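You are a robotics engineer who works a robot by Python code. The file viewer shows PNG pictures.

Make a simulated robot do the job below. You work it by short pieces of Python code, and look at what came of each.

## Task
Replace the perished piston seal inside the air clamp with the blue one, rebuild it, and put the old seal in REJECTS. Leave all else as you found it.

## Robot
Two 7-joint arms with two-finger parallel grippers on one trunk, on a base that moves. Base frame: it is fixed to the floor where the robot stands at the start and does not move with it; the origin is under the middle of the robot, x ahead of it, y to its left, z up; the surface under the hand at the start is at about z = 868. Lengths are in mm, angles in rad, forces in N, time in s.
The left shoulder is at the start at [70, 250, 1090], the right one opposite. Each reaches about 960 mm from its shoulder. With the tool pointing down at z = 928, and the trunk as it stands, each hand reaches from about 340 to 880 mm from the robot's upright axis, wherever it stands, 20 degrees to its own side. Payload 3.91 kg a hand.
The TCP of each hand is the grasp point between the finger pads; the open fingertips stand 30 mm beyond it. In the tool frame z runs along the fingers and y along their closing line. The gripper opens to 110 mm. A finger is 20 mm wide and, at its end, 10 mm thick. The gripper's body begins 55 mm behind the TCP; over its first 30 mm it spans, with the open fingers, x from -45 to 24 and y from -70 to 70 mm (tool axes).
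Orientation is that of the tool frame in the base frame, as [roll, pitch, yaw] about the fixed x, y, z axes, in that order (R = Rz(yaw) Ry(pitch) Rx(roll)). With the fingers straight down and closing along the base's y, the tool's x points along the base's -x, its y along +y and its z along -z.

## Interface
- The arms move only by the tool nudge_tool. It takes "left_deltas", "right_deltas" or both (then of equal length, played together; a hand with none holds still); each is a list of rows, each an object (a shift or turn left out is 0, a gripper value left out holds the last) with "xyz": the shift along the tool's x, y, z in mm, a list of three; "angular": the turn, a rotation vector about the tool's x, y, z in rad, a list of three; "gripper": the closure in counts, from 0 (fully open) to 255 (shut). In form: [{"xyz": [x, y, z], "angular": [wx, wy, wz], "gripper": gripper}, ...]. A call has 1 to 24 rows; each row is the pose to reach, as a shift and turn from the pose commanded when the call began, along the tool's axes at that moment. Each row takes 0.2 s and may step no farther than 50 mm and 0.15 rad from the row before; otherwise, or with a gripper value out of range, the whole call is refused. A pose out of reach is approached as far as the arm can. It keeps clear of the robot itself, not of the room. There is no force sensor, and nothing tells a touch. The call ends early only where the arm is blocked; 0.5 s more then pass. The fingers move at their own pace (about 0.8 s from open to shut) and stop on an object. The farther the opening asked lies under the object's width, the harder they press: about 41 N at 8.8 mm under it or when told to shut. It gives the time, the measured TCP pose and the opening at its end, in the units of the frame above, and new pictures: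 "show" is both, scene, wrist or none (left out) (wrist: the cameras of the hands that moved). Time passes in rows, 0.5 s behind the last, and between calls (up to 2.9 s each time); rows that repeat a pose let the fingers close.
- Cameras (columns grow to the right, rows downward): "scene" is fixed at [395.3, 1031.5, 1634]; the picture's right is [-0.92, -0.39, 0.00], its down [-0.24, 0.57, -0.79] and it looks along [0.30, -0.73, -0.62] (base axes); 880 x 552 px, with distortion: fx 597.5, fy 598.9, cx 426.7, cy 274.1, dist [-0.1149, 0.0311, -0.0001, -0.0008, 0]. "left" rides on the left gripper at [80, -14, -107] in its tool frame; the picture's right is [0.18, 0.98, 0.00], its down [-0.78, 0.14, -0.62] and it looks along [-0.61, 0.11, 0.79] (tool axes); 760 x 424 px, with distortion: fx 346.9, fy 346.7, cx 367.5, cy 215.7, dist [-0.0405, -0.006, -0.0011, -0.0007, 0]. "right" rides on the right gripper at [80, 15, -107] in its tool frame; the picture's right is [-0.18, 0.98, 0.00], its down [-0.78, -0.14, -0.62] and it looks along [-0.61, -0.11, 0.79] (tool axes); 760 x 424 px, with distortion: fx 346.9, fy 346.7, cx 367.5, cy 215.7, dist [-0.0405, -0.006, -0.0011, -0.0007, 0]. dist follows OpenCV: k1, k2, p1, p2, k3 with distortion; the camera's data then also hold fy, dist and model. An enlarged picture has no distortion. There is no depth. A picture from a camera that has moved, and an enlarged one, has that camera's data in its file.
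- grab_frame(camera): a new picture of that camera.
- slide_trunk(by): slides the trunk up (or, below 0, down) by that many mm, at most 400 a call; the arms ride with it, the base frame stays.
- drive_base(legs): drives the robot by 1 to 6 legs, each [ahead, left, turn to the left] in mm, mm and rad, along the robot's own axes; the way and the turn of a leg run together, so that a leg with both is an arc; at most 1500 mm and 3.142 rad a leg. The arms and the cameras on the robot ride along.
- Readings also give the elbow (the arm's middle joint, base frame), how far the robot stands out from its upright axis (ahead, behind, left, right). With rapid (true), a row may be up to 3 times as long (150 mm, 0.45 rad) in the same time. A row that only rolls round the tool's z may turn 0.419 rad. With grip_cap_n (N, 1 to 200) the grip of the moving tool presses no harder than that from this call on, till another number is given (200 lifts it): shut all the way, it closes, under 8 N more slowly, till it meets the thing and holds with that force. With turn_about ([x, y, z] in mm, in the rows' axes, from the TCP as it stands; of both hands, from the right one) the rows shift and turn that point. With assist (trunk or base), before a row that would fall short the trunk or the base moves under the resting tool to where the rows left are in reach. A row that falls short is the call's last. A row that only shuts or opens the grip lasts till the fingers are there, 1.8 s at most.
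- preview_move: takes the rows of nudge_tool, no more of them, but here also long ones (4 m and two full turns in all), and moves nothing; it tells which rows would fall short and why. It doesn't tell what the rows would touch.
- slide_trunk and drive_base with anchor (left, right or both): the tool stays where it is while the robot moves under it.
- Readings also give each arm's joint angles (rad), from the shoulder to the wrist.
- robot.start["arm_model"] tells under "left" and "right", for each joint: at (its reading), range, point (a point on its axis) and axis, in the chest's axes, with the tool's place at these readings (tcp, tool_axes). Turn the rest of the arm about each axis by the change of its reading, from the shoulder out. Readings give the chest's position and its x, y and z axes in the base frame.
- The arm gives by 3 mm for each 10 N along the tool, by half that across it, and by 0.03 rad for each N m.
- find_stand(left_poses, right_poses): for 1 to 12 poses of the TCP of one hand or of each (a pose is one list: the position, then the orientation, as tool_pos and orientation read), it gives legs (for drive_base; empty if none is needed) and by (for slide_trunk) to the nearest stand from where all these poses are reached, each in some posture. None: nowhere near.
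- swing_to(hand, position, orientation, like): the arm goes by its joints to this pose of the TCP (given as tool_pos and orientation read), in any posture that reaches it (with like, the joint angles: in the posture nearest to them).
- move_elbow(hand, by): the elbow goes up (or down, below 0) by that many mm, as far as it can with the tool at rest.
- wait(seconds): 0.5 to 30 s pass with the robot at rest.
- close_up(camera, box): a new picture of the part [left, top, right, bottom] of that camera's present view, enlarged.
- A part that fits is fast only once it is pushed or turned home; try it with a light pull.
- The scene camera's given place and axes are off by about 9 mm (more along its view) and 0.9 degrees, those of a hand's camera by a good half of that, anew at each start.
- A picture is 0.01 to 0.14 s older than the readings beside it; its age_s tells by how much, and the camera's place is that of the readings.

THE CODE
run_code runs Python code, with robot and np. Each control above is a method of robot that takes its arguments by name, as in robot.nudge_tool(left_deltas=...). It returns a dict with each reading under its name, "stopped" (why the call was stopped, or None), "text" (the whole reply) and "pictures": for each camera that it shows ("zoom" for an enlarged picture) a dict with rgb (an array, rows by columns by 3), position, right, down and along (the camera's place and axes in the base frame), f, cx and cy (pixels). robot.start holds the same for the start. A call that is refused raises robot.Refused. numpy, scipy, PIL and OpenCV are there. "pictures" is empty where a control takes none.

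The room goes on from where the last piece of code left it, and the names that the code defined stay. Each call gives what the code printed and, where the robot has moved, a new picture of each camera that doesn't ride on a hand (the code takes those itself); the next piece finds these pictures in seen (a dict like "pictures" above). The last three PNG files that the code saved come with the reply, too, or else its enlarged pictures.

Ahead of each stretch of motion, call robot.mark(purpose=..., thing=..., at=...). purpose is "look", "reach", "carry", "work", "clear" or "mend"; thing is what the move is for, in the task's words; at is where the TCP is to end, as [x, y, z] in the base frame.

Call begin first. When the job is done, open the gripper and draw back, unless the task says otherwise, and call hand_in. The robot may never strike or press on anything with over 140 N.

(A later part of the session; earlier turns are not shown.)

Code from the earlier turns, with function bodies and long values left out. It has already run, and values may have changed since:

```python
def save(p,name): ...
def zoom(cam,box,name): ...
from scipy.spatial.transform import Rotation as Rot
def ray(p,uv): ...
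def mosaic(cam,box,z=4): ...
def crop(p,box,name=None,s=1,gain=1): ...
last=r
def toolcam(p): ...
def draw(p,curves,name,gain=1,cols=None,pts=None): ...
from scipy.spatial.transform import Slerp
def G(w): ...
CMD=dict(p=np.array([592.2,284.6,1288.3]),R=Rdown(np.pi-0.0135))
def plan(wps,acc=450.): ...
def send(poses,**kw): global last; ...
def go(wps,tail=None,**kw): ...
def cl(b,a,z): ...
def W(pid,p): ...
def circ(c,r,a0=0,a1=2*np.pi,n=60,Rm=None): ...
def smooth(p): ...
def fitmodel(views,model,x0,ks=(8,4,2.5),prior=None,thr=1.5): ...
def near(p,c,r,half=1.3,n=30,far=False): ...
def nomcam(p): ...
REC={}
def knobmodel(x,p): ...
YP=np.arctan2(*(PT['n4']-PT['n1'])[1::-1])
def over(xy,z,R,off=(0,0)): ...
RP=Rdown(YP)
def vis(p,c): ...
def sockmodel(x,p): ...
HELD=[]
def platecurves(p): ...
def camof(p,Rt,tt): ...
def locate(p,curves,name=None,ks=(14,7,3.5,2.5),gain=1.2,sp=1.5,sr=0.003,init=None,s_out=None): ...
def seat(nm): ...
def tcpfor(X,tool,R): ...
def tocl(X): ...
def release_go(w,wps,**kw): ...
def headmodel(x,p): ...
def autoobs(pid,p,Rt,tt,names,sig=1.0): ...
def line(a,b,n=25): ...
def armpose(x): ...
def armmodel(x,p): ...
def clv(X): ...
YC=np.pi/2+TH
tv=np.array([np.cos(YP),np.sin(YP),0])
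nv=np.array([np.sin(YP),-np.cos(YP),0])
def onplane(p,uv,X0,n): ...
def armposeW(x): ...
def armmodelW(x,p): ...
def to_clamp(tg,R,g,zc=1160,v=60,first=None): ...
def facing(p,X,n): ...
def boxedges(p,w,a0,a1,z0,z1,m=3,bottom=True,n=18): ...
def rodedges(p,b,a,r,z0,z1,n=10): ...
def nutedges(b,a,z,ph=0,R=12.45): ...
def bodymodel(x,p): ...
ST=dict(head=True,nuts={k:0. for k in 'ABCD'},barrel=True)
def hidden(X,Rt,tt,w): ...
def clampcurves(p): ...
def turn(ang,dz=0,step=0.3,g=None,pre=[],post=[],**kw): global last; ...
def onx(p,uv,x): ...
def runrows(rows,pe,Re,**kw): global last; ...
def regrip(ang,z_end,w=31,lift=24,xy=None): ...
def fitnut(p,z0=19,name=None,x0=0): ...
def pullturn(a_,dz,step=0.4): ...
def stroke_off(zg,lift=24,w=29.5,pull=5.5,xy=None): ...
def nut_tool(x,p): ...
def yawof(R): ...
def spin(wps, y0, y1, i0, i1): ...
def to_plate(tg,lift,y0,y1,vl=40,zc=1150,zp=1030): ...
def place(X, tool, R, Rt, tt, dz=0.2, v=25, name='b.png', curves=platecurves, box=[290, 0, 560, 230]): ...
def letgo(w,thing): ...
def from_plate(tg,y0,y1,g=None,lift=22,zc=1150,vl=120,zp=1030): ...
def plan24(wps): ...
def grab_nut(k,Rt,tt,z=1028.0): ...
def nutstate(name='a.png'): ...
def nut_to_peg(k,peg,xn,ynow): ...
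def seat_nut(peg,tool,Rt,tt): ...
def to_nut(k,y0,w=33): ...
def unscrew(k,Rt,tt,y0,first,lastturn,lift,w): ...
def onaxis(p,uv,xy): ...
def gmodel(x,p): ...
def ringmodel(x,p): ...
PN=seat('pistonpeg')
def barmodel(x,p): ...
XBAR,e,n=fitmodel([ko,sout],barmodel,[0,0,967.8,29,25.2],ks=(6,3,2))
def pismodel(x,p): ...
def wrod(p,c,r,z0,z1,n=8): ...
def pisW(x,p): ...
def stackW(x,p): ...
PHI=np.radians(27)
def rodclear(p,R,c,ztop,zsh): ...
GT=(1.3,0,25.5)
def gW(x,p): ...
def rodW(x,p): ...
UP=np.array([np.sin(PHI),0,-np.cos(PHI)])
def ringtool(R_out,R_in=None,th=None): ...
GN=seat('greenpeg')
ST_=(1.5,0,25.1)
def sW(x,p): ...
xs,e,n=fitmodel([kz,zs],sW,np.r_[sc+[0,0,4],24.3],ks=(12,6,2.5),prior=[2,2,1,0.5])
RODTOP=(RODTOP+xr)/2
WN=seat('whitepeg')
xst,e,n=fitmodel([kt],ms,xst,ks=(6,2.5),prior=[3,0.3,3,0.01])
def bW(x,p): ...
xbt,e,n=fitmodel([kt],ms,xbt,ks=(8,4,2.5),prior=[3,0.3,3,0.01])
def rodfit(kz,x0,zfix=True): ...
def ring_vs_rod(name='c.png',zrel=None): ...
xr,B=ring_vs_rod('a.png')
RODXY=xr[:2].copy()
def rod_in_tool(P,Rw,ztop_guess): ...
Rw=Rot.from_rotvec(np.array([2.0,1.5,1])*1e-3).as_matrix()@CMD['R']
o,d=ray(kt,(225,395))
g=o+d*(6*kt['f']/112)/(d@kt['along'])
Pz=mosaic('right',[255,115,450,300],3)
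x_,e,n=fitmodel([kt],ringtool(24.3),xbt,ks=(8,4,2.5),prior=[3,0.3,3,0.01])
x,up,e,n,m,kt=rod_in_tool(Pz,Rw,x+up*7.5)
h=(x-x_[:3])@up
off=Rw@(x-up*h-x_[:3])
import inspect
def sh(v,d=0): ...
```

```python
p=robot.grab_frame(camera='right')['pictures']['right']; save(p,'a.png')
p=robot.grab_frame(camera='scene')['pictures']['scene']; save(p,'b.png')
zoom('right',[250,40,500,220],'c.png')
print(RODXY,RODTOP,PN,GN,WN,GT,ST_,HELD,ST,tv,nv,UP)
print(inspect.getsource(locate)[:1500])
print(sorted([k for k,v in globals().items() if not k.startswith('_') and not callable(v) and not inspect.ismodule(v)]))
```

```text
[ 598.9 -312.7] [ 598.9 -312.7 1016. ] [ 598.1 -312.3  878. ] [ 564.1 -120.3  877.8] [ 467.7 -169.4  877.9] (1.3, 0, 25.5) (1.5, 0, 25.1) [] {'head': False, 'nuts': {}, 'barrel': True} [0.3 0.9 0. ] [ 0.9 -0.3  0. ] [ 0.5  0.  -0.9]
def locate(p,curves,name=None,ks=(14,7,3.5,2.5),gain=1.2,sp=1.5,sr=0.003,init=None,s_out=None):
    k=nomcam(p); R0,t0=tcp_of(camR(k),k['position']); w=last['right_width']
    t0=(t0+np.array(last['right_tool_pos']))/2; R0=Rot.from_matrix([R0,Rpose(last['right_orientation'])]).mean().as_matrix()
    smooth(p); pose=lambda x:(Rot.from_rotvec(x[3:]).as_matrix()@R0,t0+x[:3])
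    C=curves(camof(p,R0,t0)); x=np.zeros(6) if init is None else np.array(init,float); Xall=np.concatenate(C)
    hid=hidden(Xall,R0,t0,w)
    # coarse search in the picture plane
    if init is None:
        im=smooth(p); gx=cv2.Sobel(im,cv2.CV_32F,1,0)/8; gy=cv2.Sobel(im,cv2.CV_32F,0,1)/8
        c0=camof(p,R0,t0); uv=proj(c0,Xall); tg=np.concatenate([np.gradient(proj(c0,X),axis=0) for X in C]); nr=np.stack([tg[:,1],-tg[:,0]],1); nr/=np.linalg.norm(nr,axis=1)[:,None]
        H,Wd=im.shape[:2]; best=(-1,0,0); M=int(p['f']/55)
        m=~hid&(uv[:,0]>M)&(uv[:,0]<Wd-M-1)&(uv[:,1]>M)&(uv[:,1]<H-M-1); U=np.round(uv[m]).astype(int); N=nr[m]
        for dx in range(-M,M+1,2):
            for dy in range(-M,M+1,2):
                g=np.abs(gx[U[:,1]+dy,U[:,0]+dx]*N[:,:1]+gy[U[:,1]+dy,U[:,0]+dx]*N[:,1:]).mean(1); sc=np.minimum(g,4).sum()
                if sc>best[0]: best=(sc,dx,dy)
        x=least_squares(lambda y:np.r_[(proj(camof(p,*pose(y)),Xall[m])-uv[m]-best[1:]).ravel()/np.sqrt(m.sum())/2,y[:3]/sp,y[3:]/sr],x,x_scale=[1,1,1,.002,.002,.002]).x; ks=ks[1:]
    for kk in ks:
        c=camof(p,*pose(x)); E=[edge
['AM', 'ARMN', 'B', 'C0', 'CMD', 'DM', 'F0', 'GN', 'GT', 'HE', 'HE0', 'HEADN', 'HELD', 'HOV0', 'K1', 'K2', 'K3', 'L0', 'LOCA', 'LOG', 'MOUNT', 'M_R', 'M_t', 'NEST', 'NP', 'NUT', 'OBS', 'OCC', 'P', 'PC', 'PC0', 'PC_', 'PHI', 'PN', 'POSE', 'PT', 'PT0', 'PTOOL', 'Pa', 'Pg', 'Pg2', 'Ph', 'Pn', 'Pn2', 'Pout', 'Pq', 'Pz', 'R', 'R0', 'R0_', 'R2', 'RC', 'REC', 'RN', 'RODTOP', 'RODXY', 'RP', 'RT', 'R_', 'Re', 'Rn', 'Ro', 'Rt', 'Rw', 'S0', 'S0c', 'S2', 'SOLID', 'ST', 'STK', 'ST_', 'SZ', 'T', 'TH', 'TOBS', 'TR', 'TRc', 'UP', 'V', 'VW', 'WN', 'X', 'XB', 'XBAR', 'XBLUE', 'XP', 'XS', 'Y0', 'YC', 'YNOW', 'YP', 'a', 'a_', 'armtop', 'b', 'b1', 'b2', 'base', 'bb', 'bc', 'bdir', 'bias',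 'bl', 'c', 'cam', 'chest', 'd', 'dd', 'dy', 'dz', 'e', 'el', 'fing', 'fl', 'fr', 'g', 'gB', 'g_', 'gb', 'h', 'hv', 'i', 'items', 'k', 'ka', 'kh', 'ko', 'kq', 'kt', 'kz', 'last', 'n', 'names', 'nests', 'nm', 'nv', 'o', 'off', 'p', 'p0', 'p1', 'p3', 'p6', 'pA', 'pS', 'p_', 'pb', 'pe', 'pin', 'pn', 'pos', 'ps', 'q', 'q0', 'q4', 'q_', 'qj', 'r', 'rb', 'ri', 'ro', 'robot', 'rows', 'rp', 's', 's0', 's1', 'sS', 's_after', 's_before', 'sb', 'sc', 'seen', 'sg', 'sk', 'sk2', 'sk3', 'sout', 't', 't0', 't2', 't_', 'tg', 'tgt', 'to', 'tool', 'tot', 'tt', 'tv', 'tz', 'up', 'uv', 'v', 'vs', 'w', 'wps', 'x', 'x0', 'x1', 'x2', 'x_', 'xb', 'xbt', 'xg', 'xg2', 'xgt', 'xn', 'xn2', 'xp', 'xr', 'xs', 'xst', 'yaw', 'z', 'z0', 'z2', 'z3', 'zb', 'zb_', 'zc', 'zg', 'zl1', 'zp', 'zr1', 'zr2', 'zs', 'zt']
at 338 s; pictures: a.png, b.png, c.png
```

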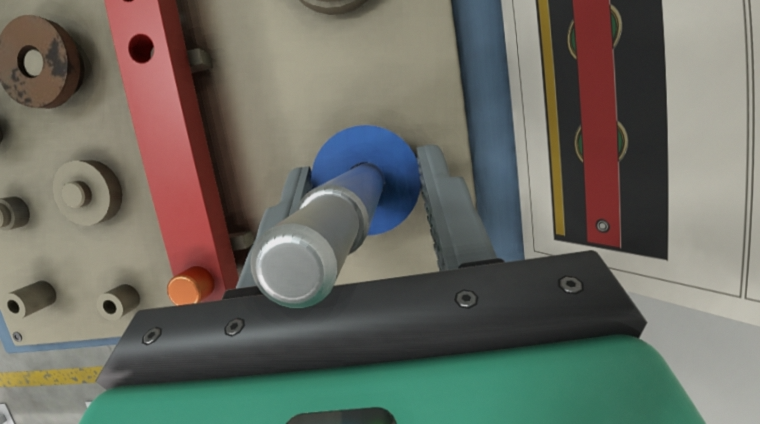

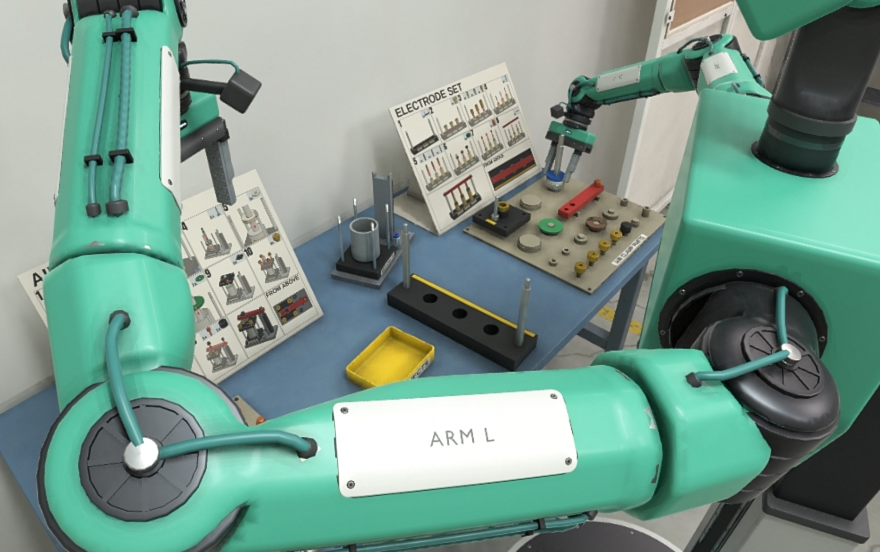

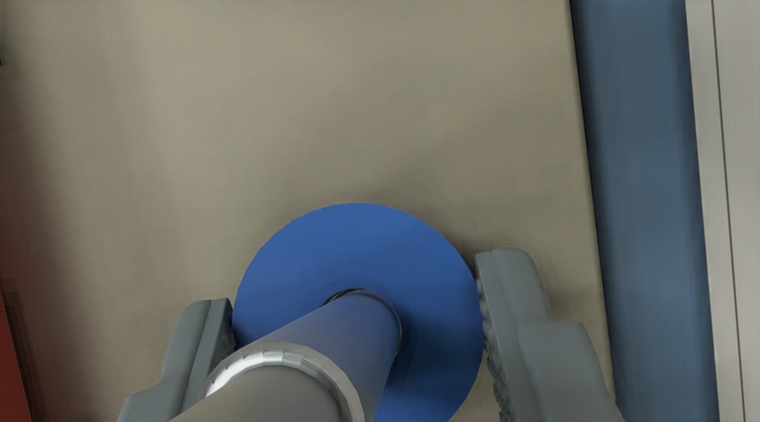

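```python
robot.mark(purpose='work',thing='blue seal',at=(CMD['p']+[0.15,-0.6,0.5]).tolist())
print(last['right_tool_pos'],last['right_width'])
send([(CMD['p']+[0.15,-0.6,0.5],CMD['R'],None)])
P=mosaic('right',[240,110,440,320],4)
save(P,'a.png')
print(xst if 'xst' in globals() else None, xr, xs)
```

```text
[594.2, -322.7, 923.4] 47.0
[1 rows] t=338.8 cmd=[ 594.8 -323.4  923.1] err=[-0.7  0.5  0.3] rot=[-1.6  2.1  4. ] w=47.0 q=[1.27, 1.51, -1.85, 1.02, -0.77, 1.24, -2.02] chestz=1286.7
[ 2.8 -0.1 21.8 -0. ] [ 598.9 -312.7 1015.6] [ 599.3 -313.1  907.5   24.3]
at 339 s; pictures: scene, a.png
```

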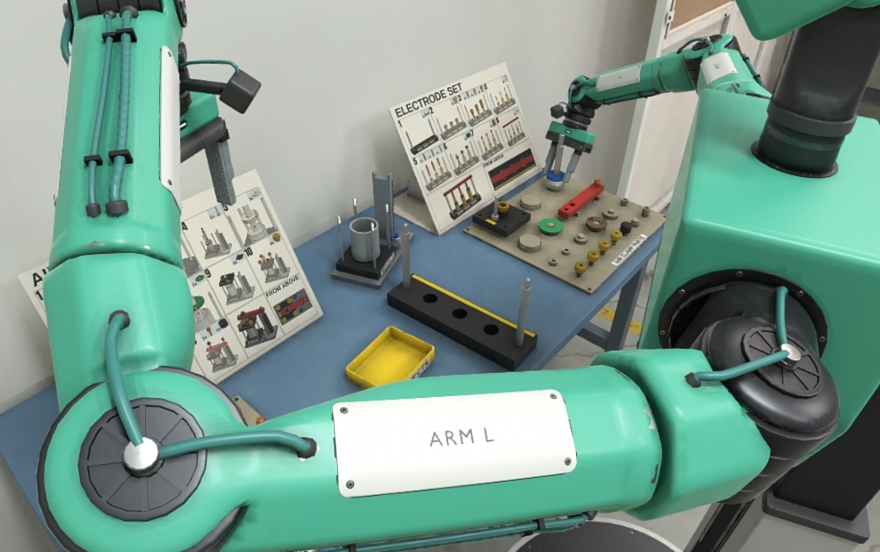

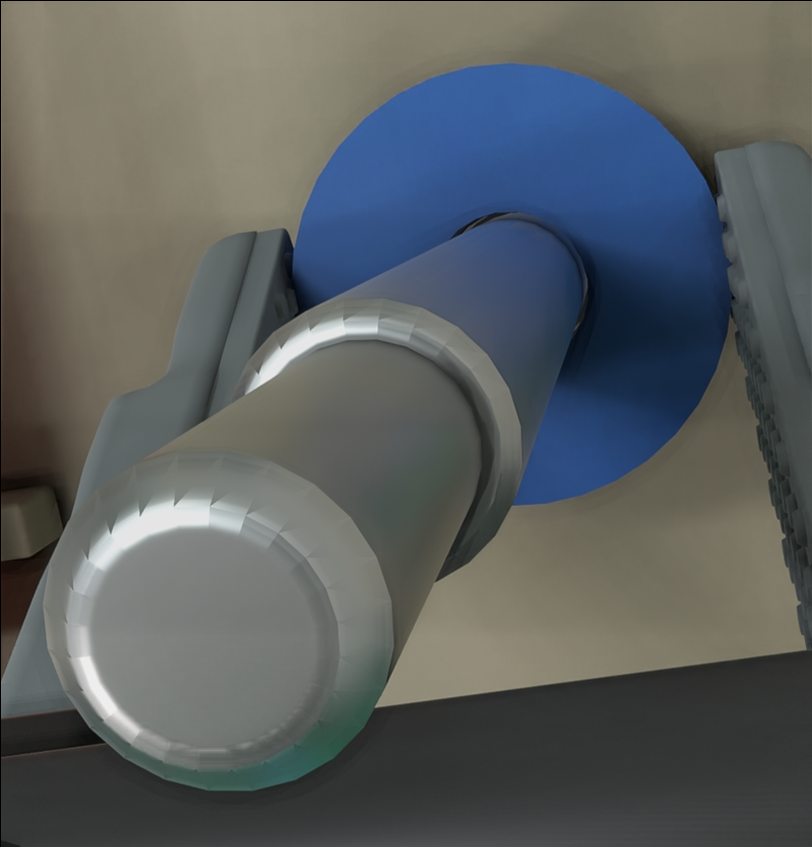

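```python
Pz=mosaic('right',[325,140,415,210],6); save(Pz,'a.png')
kt=toolcam(Pz); smooth(kt)
kP=toolcam(P); smooth(kP)
x,e,n=fitmodel([kP],ringtool(24.3),xst,ks=(8,4,2.5)); print(x,e,n)
Rm=Rot.from_rotvec([0,-PHI+x[3],0]).as_matrix()
def rm(y,p):
    c=x[:3]+Rm@np.array([y[0],y[1],0]); d=(np.array(p['position'])-c)@Rm; a=np.arctan2(d[1],d[0]); D=np.hypot(d[0],d[1]); be=np.arccos(min(1,8/D))
    out=[]
    for s in(-1,1):
        o=Rm@np.array([8*np.cos(a+s*be),8*np.sin(a+s*be),0]); out.append(line(c+o-Rm[:,2]*4,c+o-Rm[:,2]*50,14))
    return out
print(np.array(kP['position']), (np.array(kP['position'])-x[:3])@Rm)
draw(kP,ringtool(24.3,8.6)(x,kP)+[circ(x[:3],8,n=40,Rm=Rm)],'b.png',gain=1.3)
q=crop(Pz,[0,0,9999,9999],s=1.0); draw(toolcam(q),[circ(x[:3],8.6,n=60,Rm=Rm),circ(x[:3],8,n=60,Rm=Rm)],'c.png',gain=1.5)
```

```text
[ 2.3 -0.1 21.  -0. ] 0.19475746313283096 46
[  82.9   16.3 -108.6] [  12.6   16.4 -152.1]
at 339 s; pictures: a.png, b.png, c.png
```

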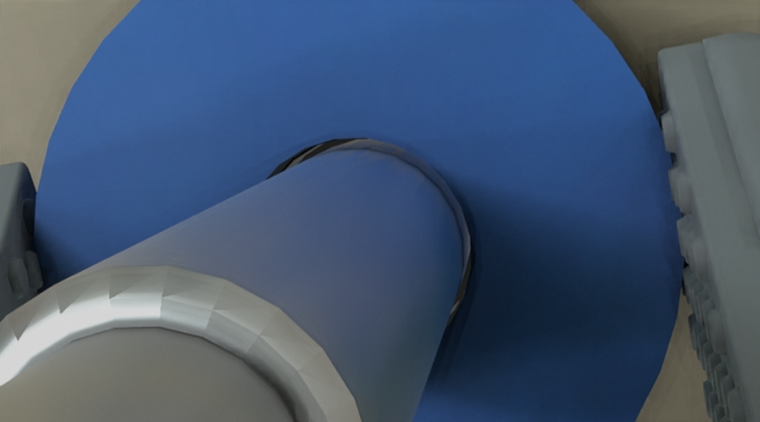

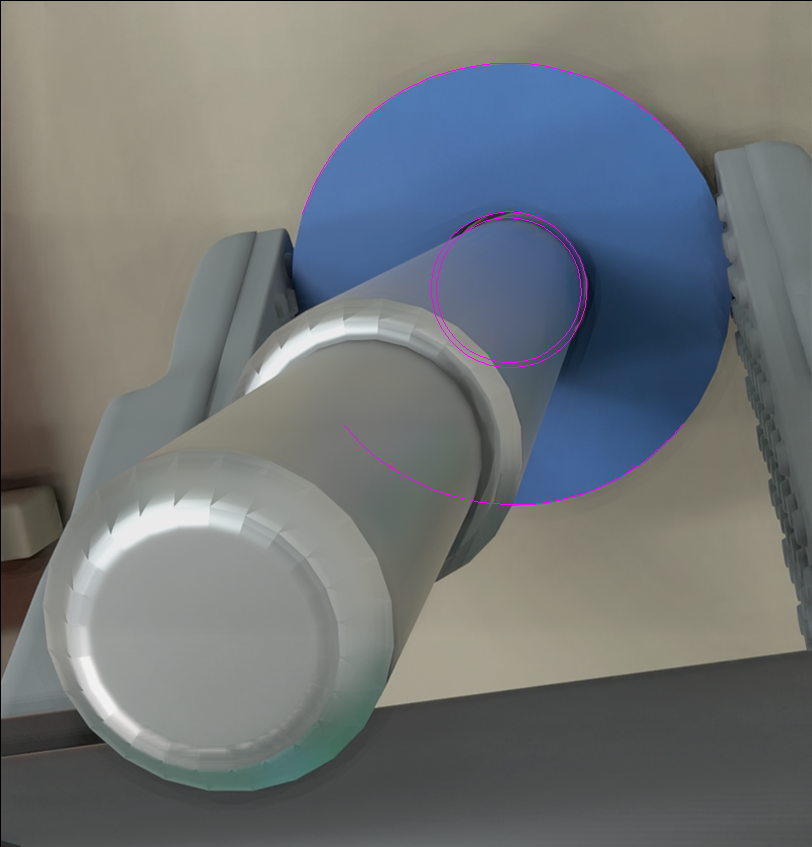

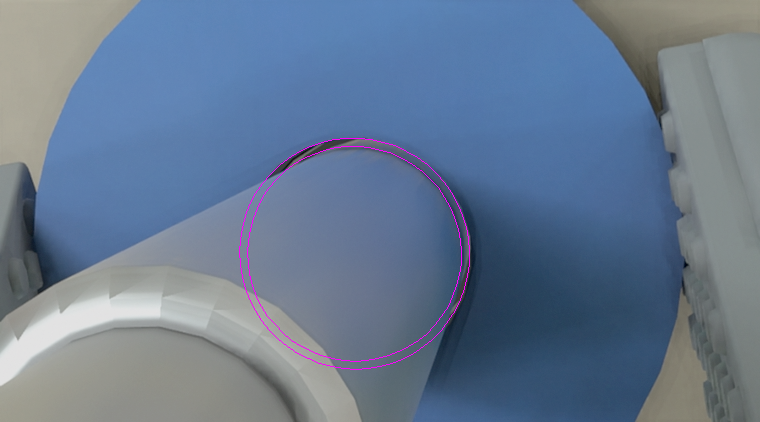

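```python
tg=np.r_[RODXY,979.3]
p0=CMD['p'].copy()
wps=[dict(p=p0+[0,0,12],v=60),dict(p=np.r_[p0[:2],964],v=120,r=10),dict(p=tg,R=RP,g=G(34),w=0.6,v=80)]
ps=plan(wps)
print([rodclear(p,R,np.r_[RODXY,908],1016.6,990) for p,R,g in ps])
print([np.round(p,1).tolist() for p,R,g in ps])
# dense check
mn=1e9
for (pa,Ra,_),(pb,Rb,_) in zip([(CMD['p'],CMD['R'],None)]+ps[:-1],ps):
    sl=Slerp([0,1],Rot.from_matrix([Ra,Rb]))
    for u in np.linspace(0,1,6): mn=min(mn,min(rodclear(pa+(pb-pa)*u,sl(u).as_matrix(),np.r_[RODXY,908],1016.6,990)))
print('min clear',mn)
if mn>5:
    robot.mark(purpose='clear',thing='blue seal',at=(p0+[0,0,40]).tolist())
    send([(CMD['p'],CMD['R'],G(58))])
    robot.mark(purpose='reach',thing='piston rod',at=tg.tolist())
    go(wps)
    P=mosaic('right',[200,0,530,300],3); Rt,tt=locate(P,platecurves,'a.png')
    print(tt, tt[:2]-RODXY)
    zoom('scene',[520,120,600,200],'b.png')
```

```text
[(np.float64(7.1), np.float64(17.4)), (np.float64(9.0), np.float64(28.6)), (np.float64(9.3), np.float64(46.1)), (np.float64(6.6), np.float64(46.5)), (np.float64(7.0), np.float64(47.0)), (np.float64(8.4), np.float64(49.2)), (np.float64(10.8), np.float64(53.3)), (np.float64(12.3), np.float64(55.6))]
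[[594.8, -323.4, 929.8], [594.8, -323.4, 942.4], [595.3, -322.3, 962.7], [595.9, -320.6, 967.1], [596.7, -318.7, 970.8], [597.6, -316.3, 974.3], [598.5, -313.8, 977.7], [598.9, -312.7, 979.3]]
min clear 6.5
[1 rows] t=339.3 cmd=[ 594.8 -323.4  923.1] err=[-1.6 -2.3  0.6] rot=[-0.8  4.6  4.4] w=57.3 q=[1.27, 1.51, -1.85, 1.02, -0.77, 1.24, -2.02] chestz=1286.7
[8 rows] t=341.5 cmd=[ 598.9 -312.7  979.3] err=[-0.8 -2.   2. ] rot=[-2.6  1.5  2.3] w=34.3 q=[1.36, 1.62, -1.68, 1.41, -1.51, 1.26, -1.48] chestz=1286.7
Traceback (most recent call last):
  File "code106", line 18, in <module>
    P=mosaic('right',[200,0,530,300],3); Rt,tt=locate(P,platecurves,'a.png')
                                               ~~~~~~^^^^^^^^^^^^^^^^^^^^^^^
  File "code30", line 28, in locate
    C=curves(camof(p,R0,t0)); x=np.zeros(6) if init is None else np.array(init,float); Xall=np.concatenate(C)
                                                                                            ~~~~~~~~~~~~~~^^^
ValueError: need at least one array to concatenate
at 342 s; pictures: scene, 719_zoom.png, 720_zoom.png, 721_zoom.png
```

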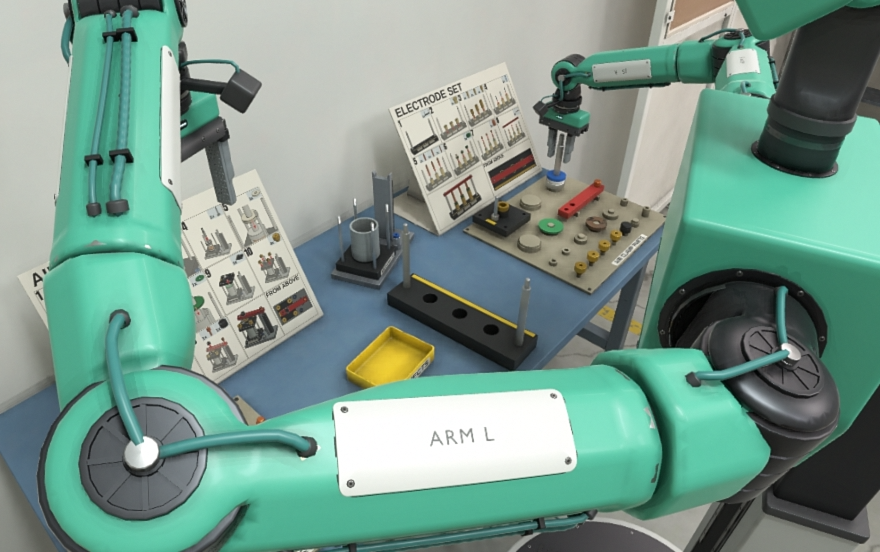

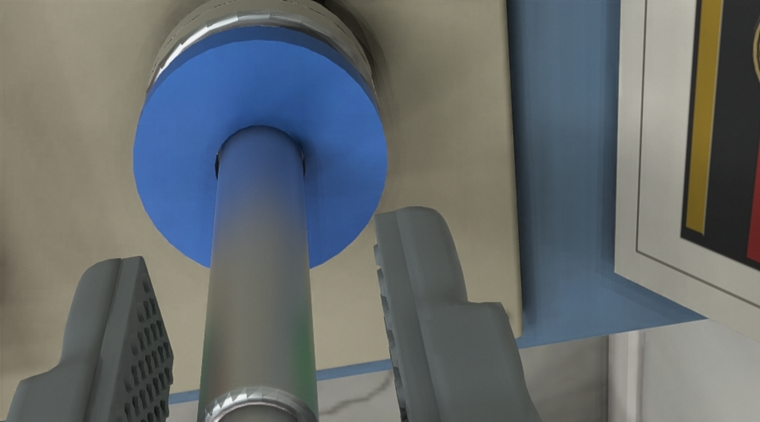

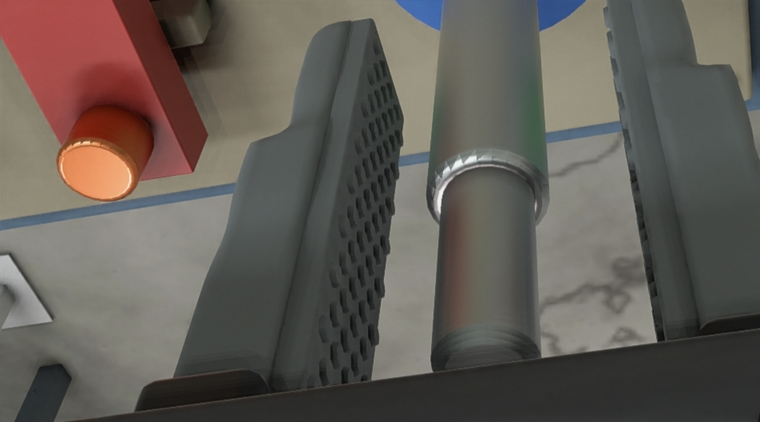

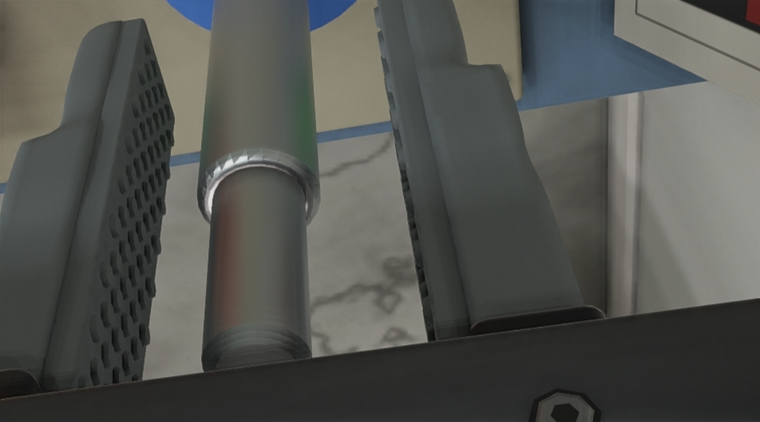

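```python
def pis_tool(x,p):
    # x: seal-top centre on rod axis (3), tilt about x,y (2), seal offset (2)
    Rm=Rot.from_rotvec([x[3],x[4],0]).as_matrix(); c=x[:3]; ax=Rm[:,2]
    d=(np.array(p['position'])-c)@Rm; a=np.arctan2(d[1],d[0]); be=np.arccos(8/np.hypot(d[0],d[1]))
    C=[]
    for s in(-1,1):
        o=Rm@np.array([8*np.cos(a+s*be),8*np.sin(a+s*be),0]); C.append(line(c+o-ax*6,c+o-ax*78,30))
    cs=c+Rm@np.array([x[5],x[6],0])
    C+=[circ(cs,24.3,a+1.45,a+2.35,20,Rm),circ(cs,24.3,a-2.35,a-1.45,20,Rm),circ(cs,24.3,a-1.2,a+1.2,30,Rm),circ(cs+ax*8,24.3,a-1.0,a+1.0,30,Rm)]
    return C
kt=toolcam(P); smooth(kt)
x,e,n=fitmodel([kt],pis_tool,[0,0,72,0,0,0,0],ks=(16,8,4,2.5),prior=[5,5,5,0.004,0.02,0.5,0.5]); print(np.round(x,3).tolist(),e,n)
q=crop(kt,[250,80,700,800],s=1.3); draw(q,pis_tool(x,q),'a.png',gain=1.2)
zoom('scene',[520,120,600,200],'b.png')
```

```text
[1.087, -1.584, 73.781, 0.003, 0.003, -0.171, -0.165] 0.14153391500039503 165
at 342 s; pictures: a.png, b.png
```

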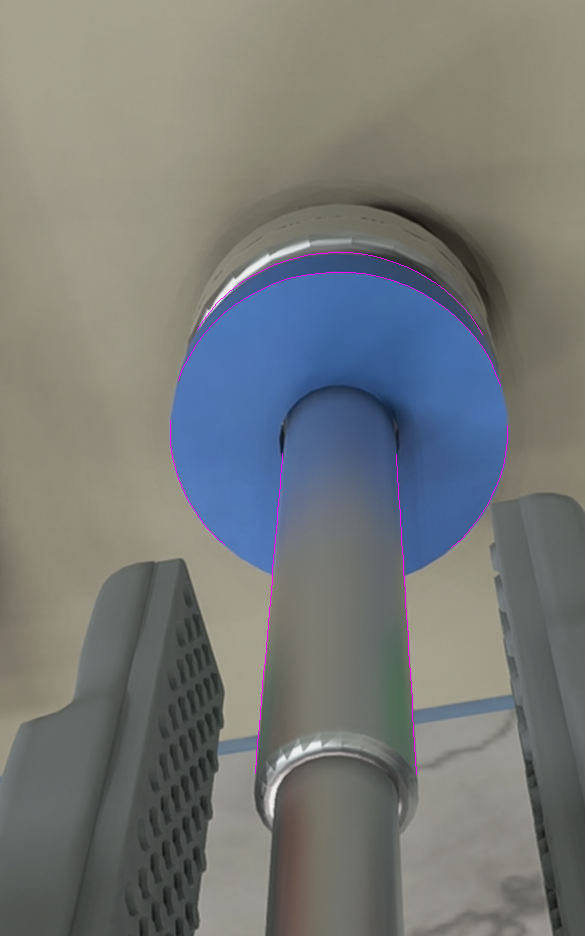

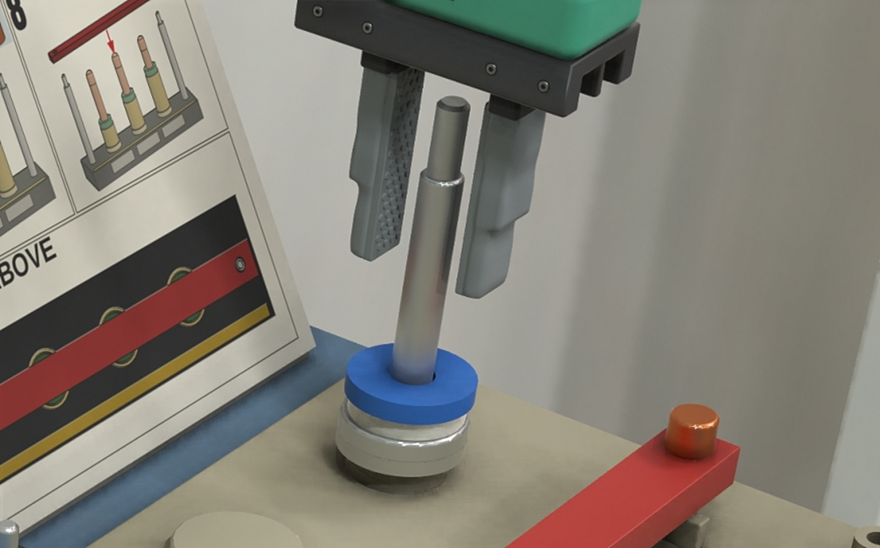

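```python
pg=CMD['p']+CMD['R']@np.array([1.0,-1.4,0.5])
send([(pg,CMD['R'],G(22)),(pg,CMD['R'],255)])
w=last['right_width']; assert 13<w<18
P=mosaic('right',[300,30,470,270],3); kt=toolcam(P); smooth(kt)
x,e,n=fitmodel([kt],pis_tool,[0,0,73,0,0,0,0],ks=(16,8,4,2.5),prior=[5,5,5,0.004,0.02,0.5,0.5]); print(np.round(x,3).tolist(),e,n)
q=crop(kt,[0,0,9999,9999],s=1.3); draw(q,pis_tool(x,q),'a.png',gain=1.2)
XPT=x.copy(); REC['piston2']=dict(p=CMD['p'].copy(),pic=P,x=x)
print(XBAR, tocl(np.r_[REC['piston']['out'][4]]))
```

```text
[2 rows] t=342.2 cmd=[ 597.9 -311.3  978.8] err=[-2.2 -1.5  1.8] rot=[-2.6  1.5  2.3] w=15.3 q=[1.36, 1.63, -1.68, 1.42, -1.51, 1.25, -1.47] chestz=1286.7
[-1.788, -0.761, 73.103, -0.004, 0.015, 1.804, 0.394] 0.26302704259714926 156
[  0.    0.1 967.8  29.   25. ] [   0.7   -0.8 1090.4]
at 342 s; pictures: scene, a.png
```

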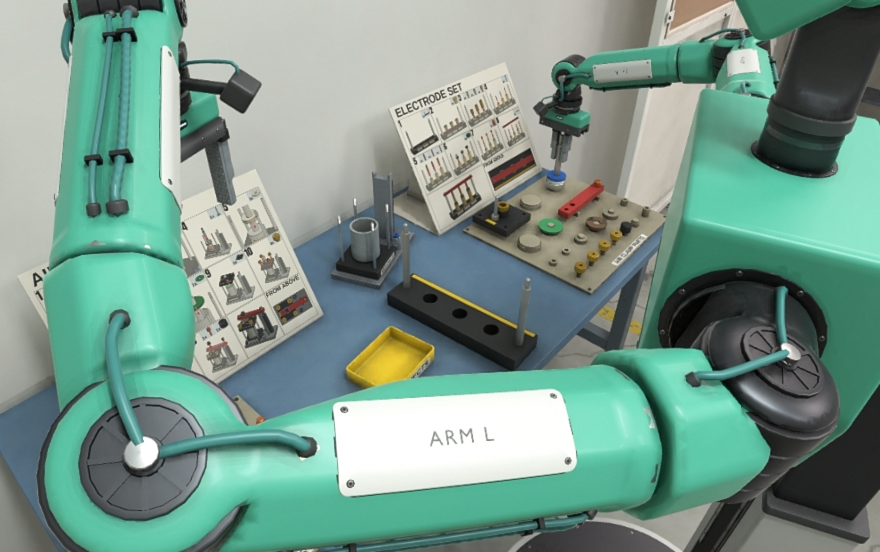

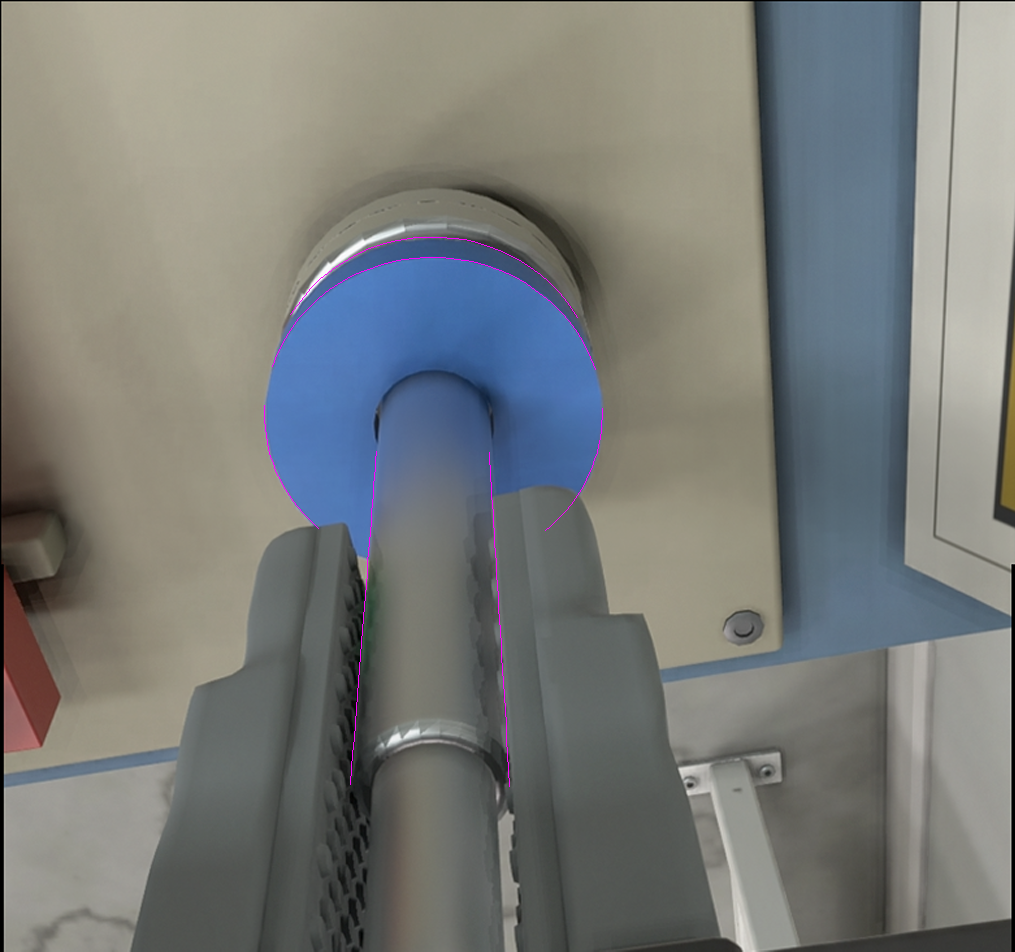

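```python
tg=cl(0,0,1081.5)
robot.mark(purpose='carry',thing='piston with the blue seal',at=cl(0,0,1017).tolist())
wps=from_plate(tg,YP,YC,lift=16,zc=1175,vl=50,zp=1130)
ps=plan(wps); print([np.round(p).tolist() for p,R,g in ps])
go(wps)
Ph=mosaic('right',[200,0,530,260],3)
sS=W('S',zoom('scene',[325,165,405,245],'b.png')); sS['cam']='scene'
HELD[:]=[]
save(Ph,'a.png')
```

```text
[[598.0, -311.0, 986.0], [598.0, -311.0, 996.0], [598.0, -311.0, 1017.0], [598.0, -311.0, 1056.0], [601.0, -306.0, 1102.0], [619.0, -277.0, 1131.0], [644.0, -237.0, 1137.0], [668.0, -198.0, 1141.0], [693.0, -158.0, 1145.0], [718.0, -118.0, 1148.0], [742.0, -78.0, 1152.0], [767.0, -39.0, 1156.0], [792.0, 1.0, 1160.0], [816.0, 41.0, 1164.0], [841.0, 81.0, 1167.0], [866.0, 120.0, 1171.0], [888.0, 157.0, 1160.0], [891.0, 162.0, 1122.0], [891.0, 162.0, 1101.0], [891.0, 162.0, 1089.0], [891.0, 162.0, 1082.0]]
[21 rows] t=347.3 cmd=[ 891.2  161.7 1081.5] err=[-2.6 -0.4 -1. ] rot=[-2.9 -1.7  2.6] w=15.3 q=[1.48, 0.69, -1.45, 1.39, -1.66, 1.61, -0.95] chestz=1287.7
at 347 s; pictures: scene, b.png, a.png
```

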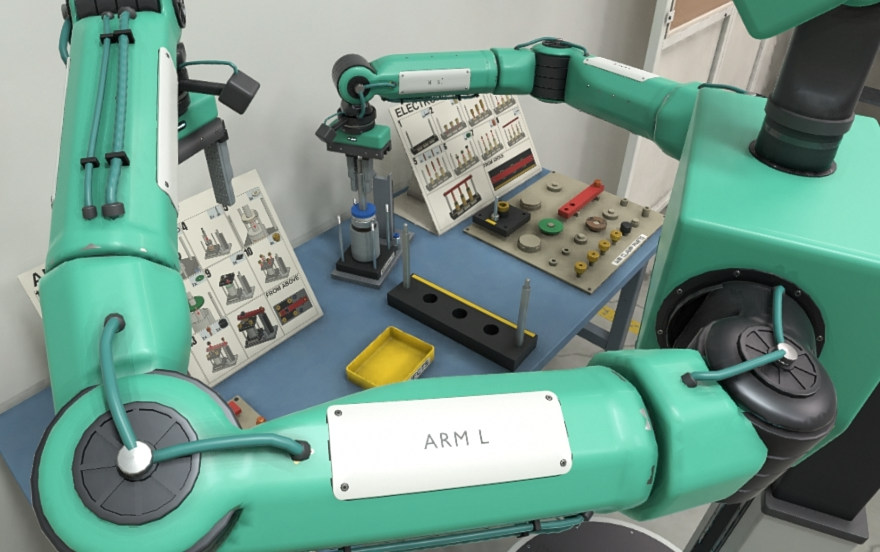

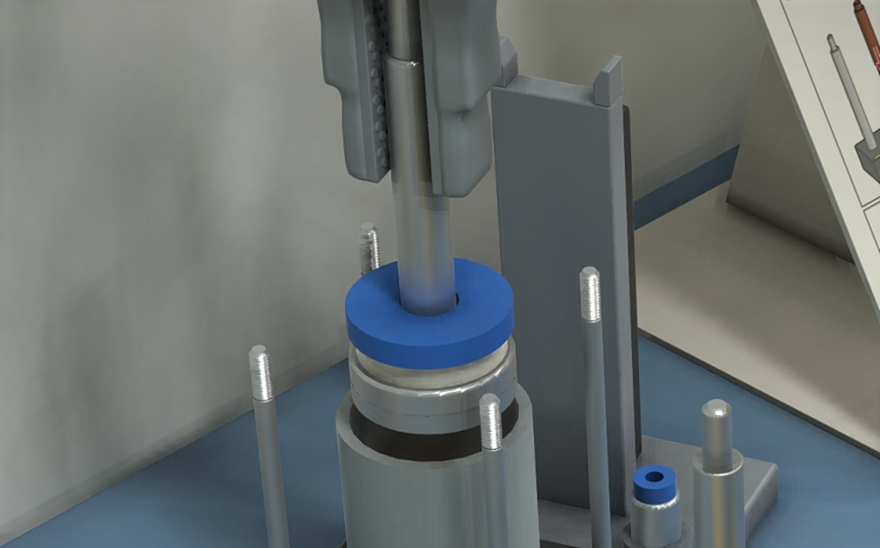

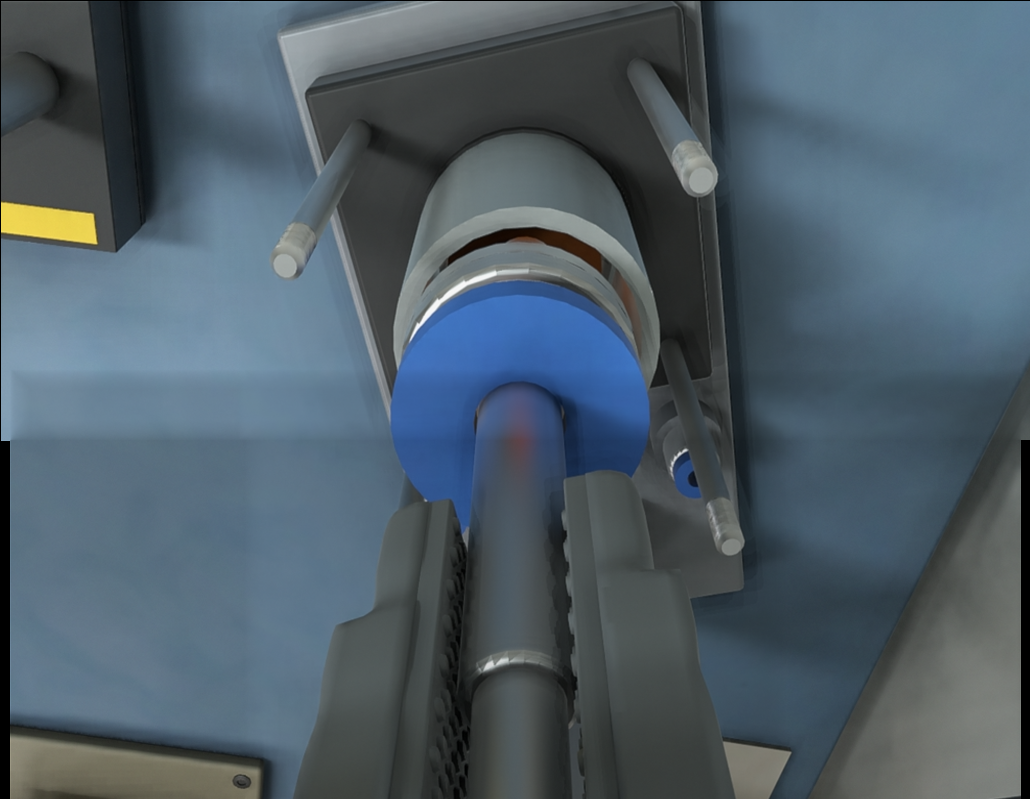

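```python
HELD[:]=[('cyl',0,0,72,104,24.3),('cyl',0,0,-40,72,8)]
Rt,tt=locate(Ph,clampcurves,None)
Pz=mosaic('right',[320,55,425,175],6)
kh=camof(Pz,Rt,tt); kh['cam']='right'; smooth(kh); smooth(sS)
def both(x,p):
    # x: piston b,a,zbottom ; barrel b,a ; seal b,a,ztop
    sc=p['cam']=='scene'
    pb=cl(x[0],x[1],x[2]); br=cl(x[3],x[4],967.75); se=cl(x[5],x[6],x[7])
    C=[near(p,pb,24.3,1.2 if sc else 0.85),near(p,br,29,1.35 if sc else 1.35,n=40),near(p,br,25,1.2 if sc else 1.05,n=40)]
    C+=[near(p,se,24.3,2.3 if sc else 1.2,n=60),near(p,se-[0,0,8],24.3,1.2 if sc else 0.9)]
    if sc: C+=rodedges(p,x[0],x[1],24.3,x[2]+2,x[2]+10,6)+rodedges(p,x[3],x[4],29,935,965,10)
    else:
        d=np.array(p['position'])-se; a=np.arctan2(d[1],d[0]); C+=[circ(se,24.3,a+1.45,a+2.0,15),circ(se,24.3,a-2.0,a-1.45,15)]
    return C
X=tocl(tt+Rt@np.array([0,-0.4,73.1])); print('seal top by locate',X)
x0=[X[0],X[1],X[2]-29.5,0,0,X[0],X[1],X[2]]
x,e,n=fitmodel([kh,sS],both,x0,ks=(10,5,3)); print(np.round(x,2).tolist(),e,n)
for v in (kh,sS):
    y,e,n=fitmodel([v],both,x,ks=(5,3),prior=[5,5,0.02,5,5,5,5,0.02]); print(v['cam'],np.round(y,2).tolist(),'piston-barrel',np.round(y[:2]-y[3:5],2).tolist(),'seal-barrel',np.round(y[5:7]-y[3:5],2).tolist(),round(e,2),n)
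draw(kh,both(x,kh),'a.png',gain=1.3); q=crop(sS,[280,220,600,520],s=3); draw(q,both(x,q),'b.png',gain=1.2)
```

```text
locate: n 179 of 205 med 0.27 vs reading [1.2 0.9 0.4] [ 1.  -0.3 -1.2] | vs cmd [-1.6, 0.63, -0.96] [-0.3 -4.  -1.4]
seal top by locate [  -1.7    0.7 1007.4]
[-1.3, 0.99, 977.86, 0.04, 0.03, -1.45, 0.64, 1007.84] 0.28072377792359715 450
right [-1.33, 0.99, 977.86, -0.0, 0.03, -1.47, 0.64, 1007.83] piston-barrel [-1.33, 0.96] seal-barrel [-1.46, 0.61] 0.31 235
scene [-1.17, 1.09, 977.86, 0.31, -0.06, -1.31, 0.6, 1007.84] piston-barrel [-1.49, 1.14] seal-barrel [-1.62, 0.66] 0.18 232
at 347 s; pictures: a.png, b.png
```

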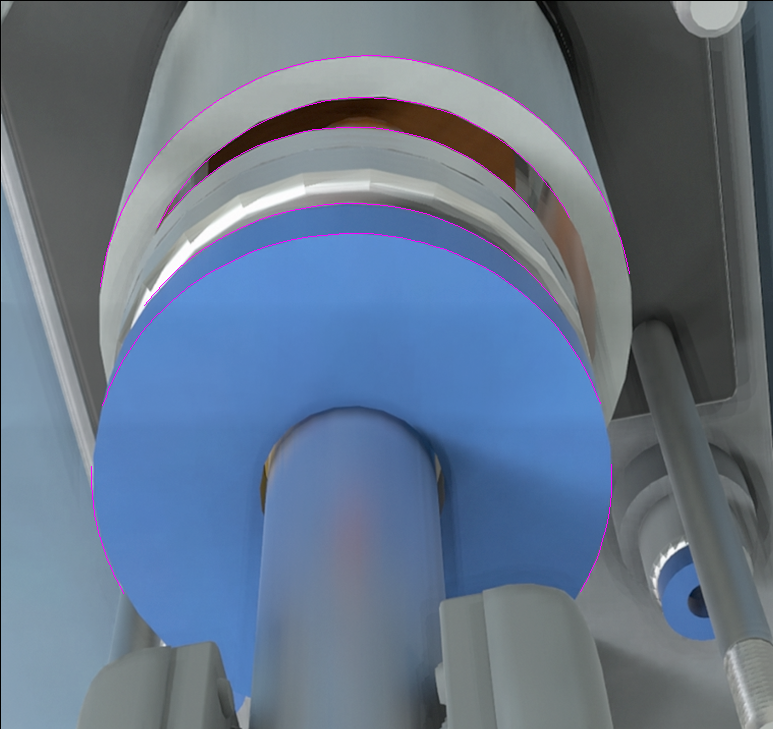

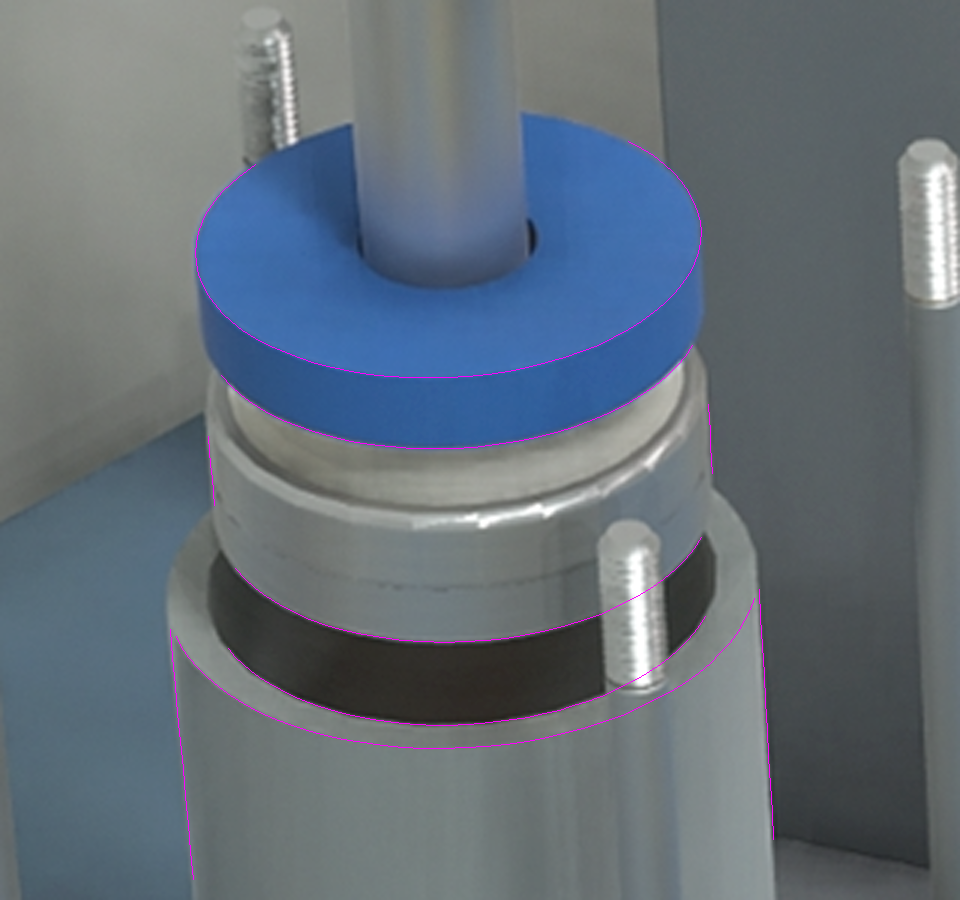

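```python
def dcl(b,a,z): return cl(b,a,z)-cl(0,0,0)
go([dict(p=CMD['p']+dcl(1.4,-0.85,-3),v=30),dict(p=CMD['p']+dcl(1.4,-0.85,-7),v=20)])
def meas_piston(zguess,draw_=True):
    global Rt,tt,kh,sS
    Ph=mosaic('right',[240,0,490,140],3)
    Rt,tt=locate(Ph,clampcurves,None)
    Pz=mosaic('right',[320,55,425,175],6)
    sS=W('S',zoom('scene',[325,175,405,255],'b.png')); sS['cam']='scene'
    kh=camof(Pz,Rt,tt); kh['cam']='right'; smooth(kh); smooth(sS)
    X=tocl(tt+Rt@np.array([0,-0.4,73.1])); print('seal top by locate',X)
    x0=[X[0]+0.3,X[1]+0.3,X[2]-29.5,0,0,X[0],X[1],X[2]+0.4]
    x,e,n=fitmodel([kh,sS],both,x0,ks=(6,3)); print(np.round(x,2).tolist(),e,n)
    for v in (kh,sS):
        y,e,n=fitmodel([v],both,x,ks=(4,3),prior=[5,5,0.02,5,5,5,5,0.02]); print(v['cam'],'piston-barrel',np.round(y[:2]-y[3:5],2).tolist(),'seal-barrel',np.round(y[5:7]-y[3:5],2).tolist(),round(e,2),n)
    draw(kh,both(x,kh),'a.png',gain=1.3); q=crop(sS,[280,170,600,470],s=3); draw(q,both(x,q),'b.png',gain=1.2)
    return x
x=meas_piston(971)
```

```text
[2 rows] t=348.2 cmd=[ 892.6  160.9 1074.5] err=[-2.1 -0.7  1.3] rot=[-2.9 -1.7  2.6] w=15.3 q=[1.47, 0.69, -1.46, 1.38, -1.66, 1.6, -0.95] chestz=1287.7
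locate: n 156 of 209 med 0.27 vs reading [ 1.   0.8 -0.2] [ 0.6 -0.8 -0.9] | vs cmd [-1.23, -0.36, 0.29] [ 0.  -3.6 -0.2]
seal top by locate [   0.    -1.2 1001.7]
[0.33, -0.96, 971.63, 0.06, -0.01, 0.22, -1.32, 1001.68] 0.28568683645737036 455
right piston-barrel [0.27, -0.95] seal-barrel [0.18, -1.3] 0.25 236
scene piston-barrel [0.27, -0.9] seal-barrel [0.14, -1.32] 0.2 234
at 348 s; pictures: scene, a.png, b.png
```

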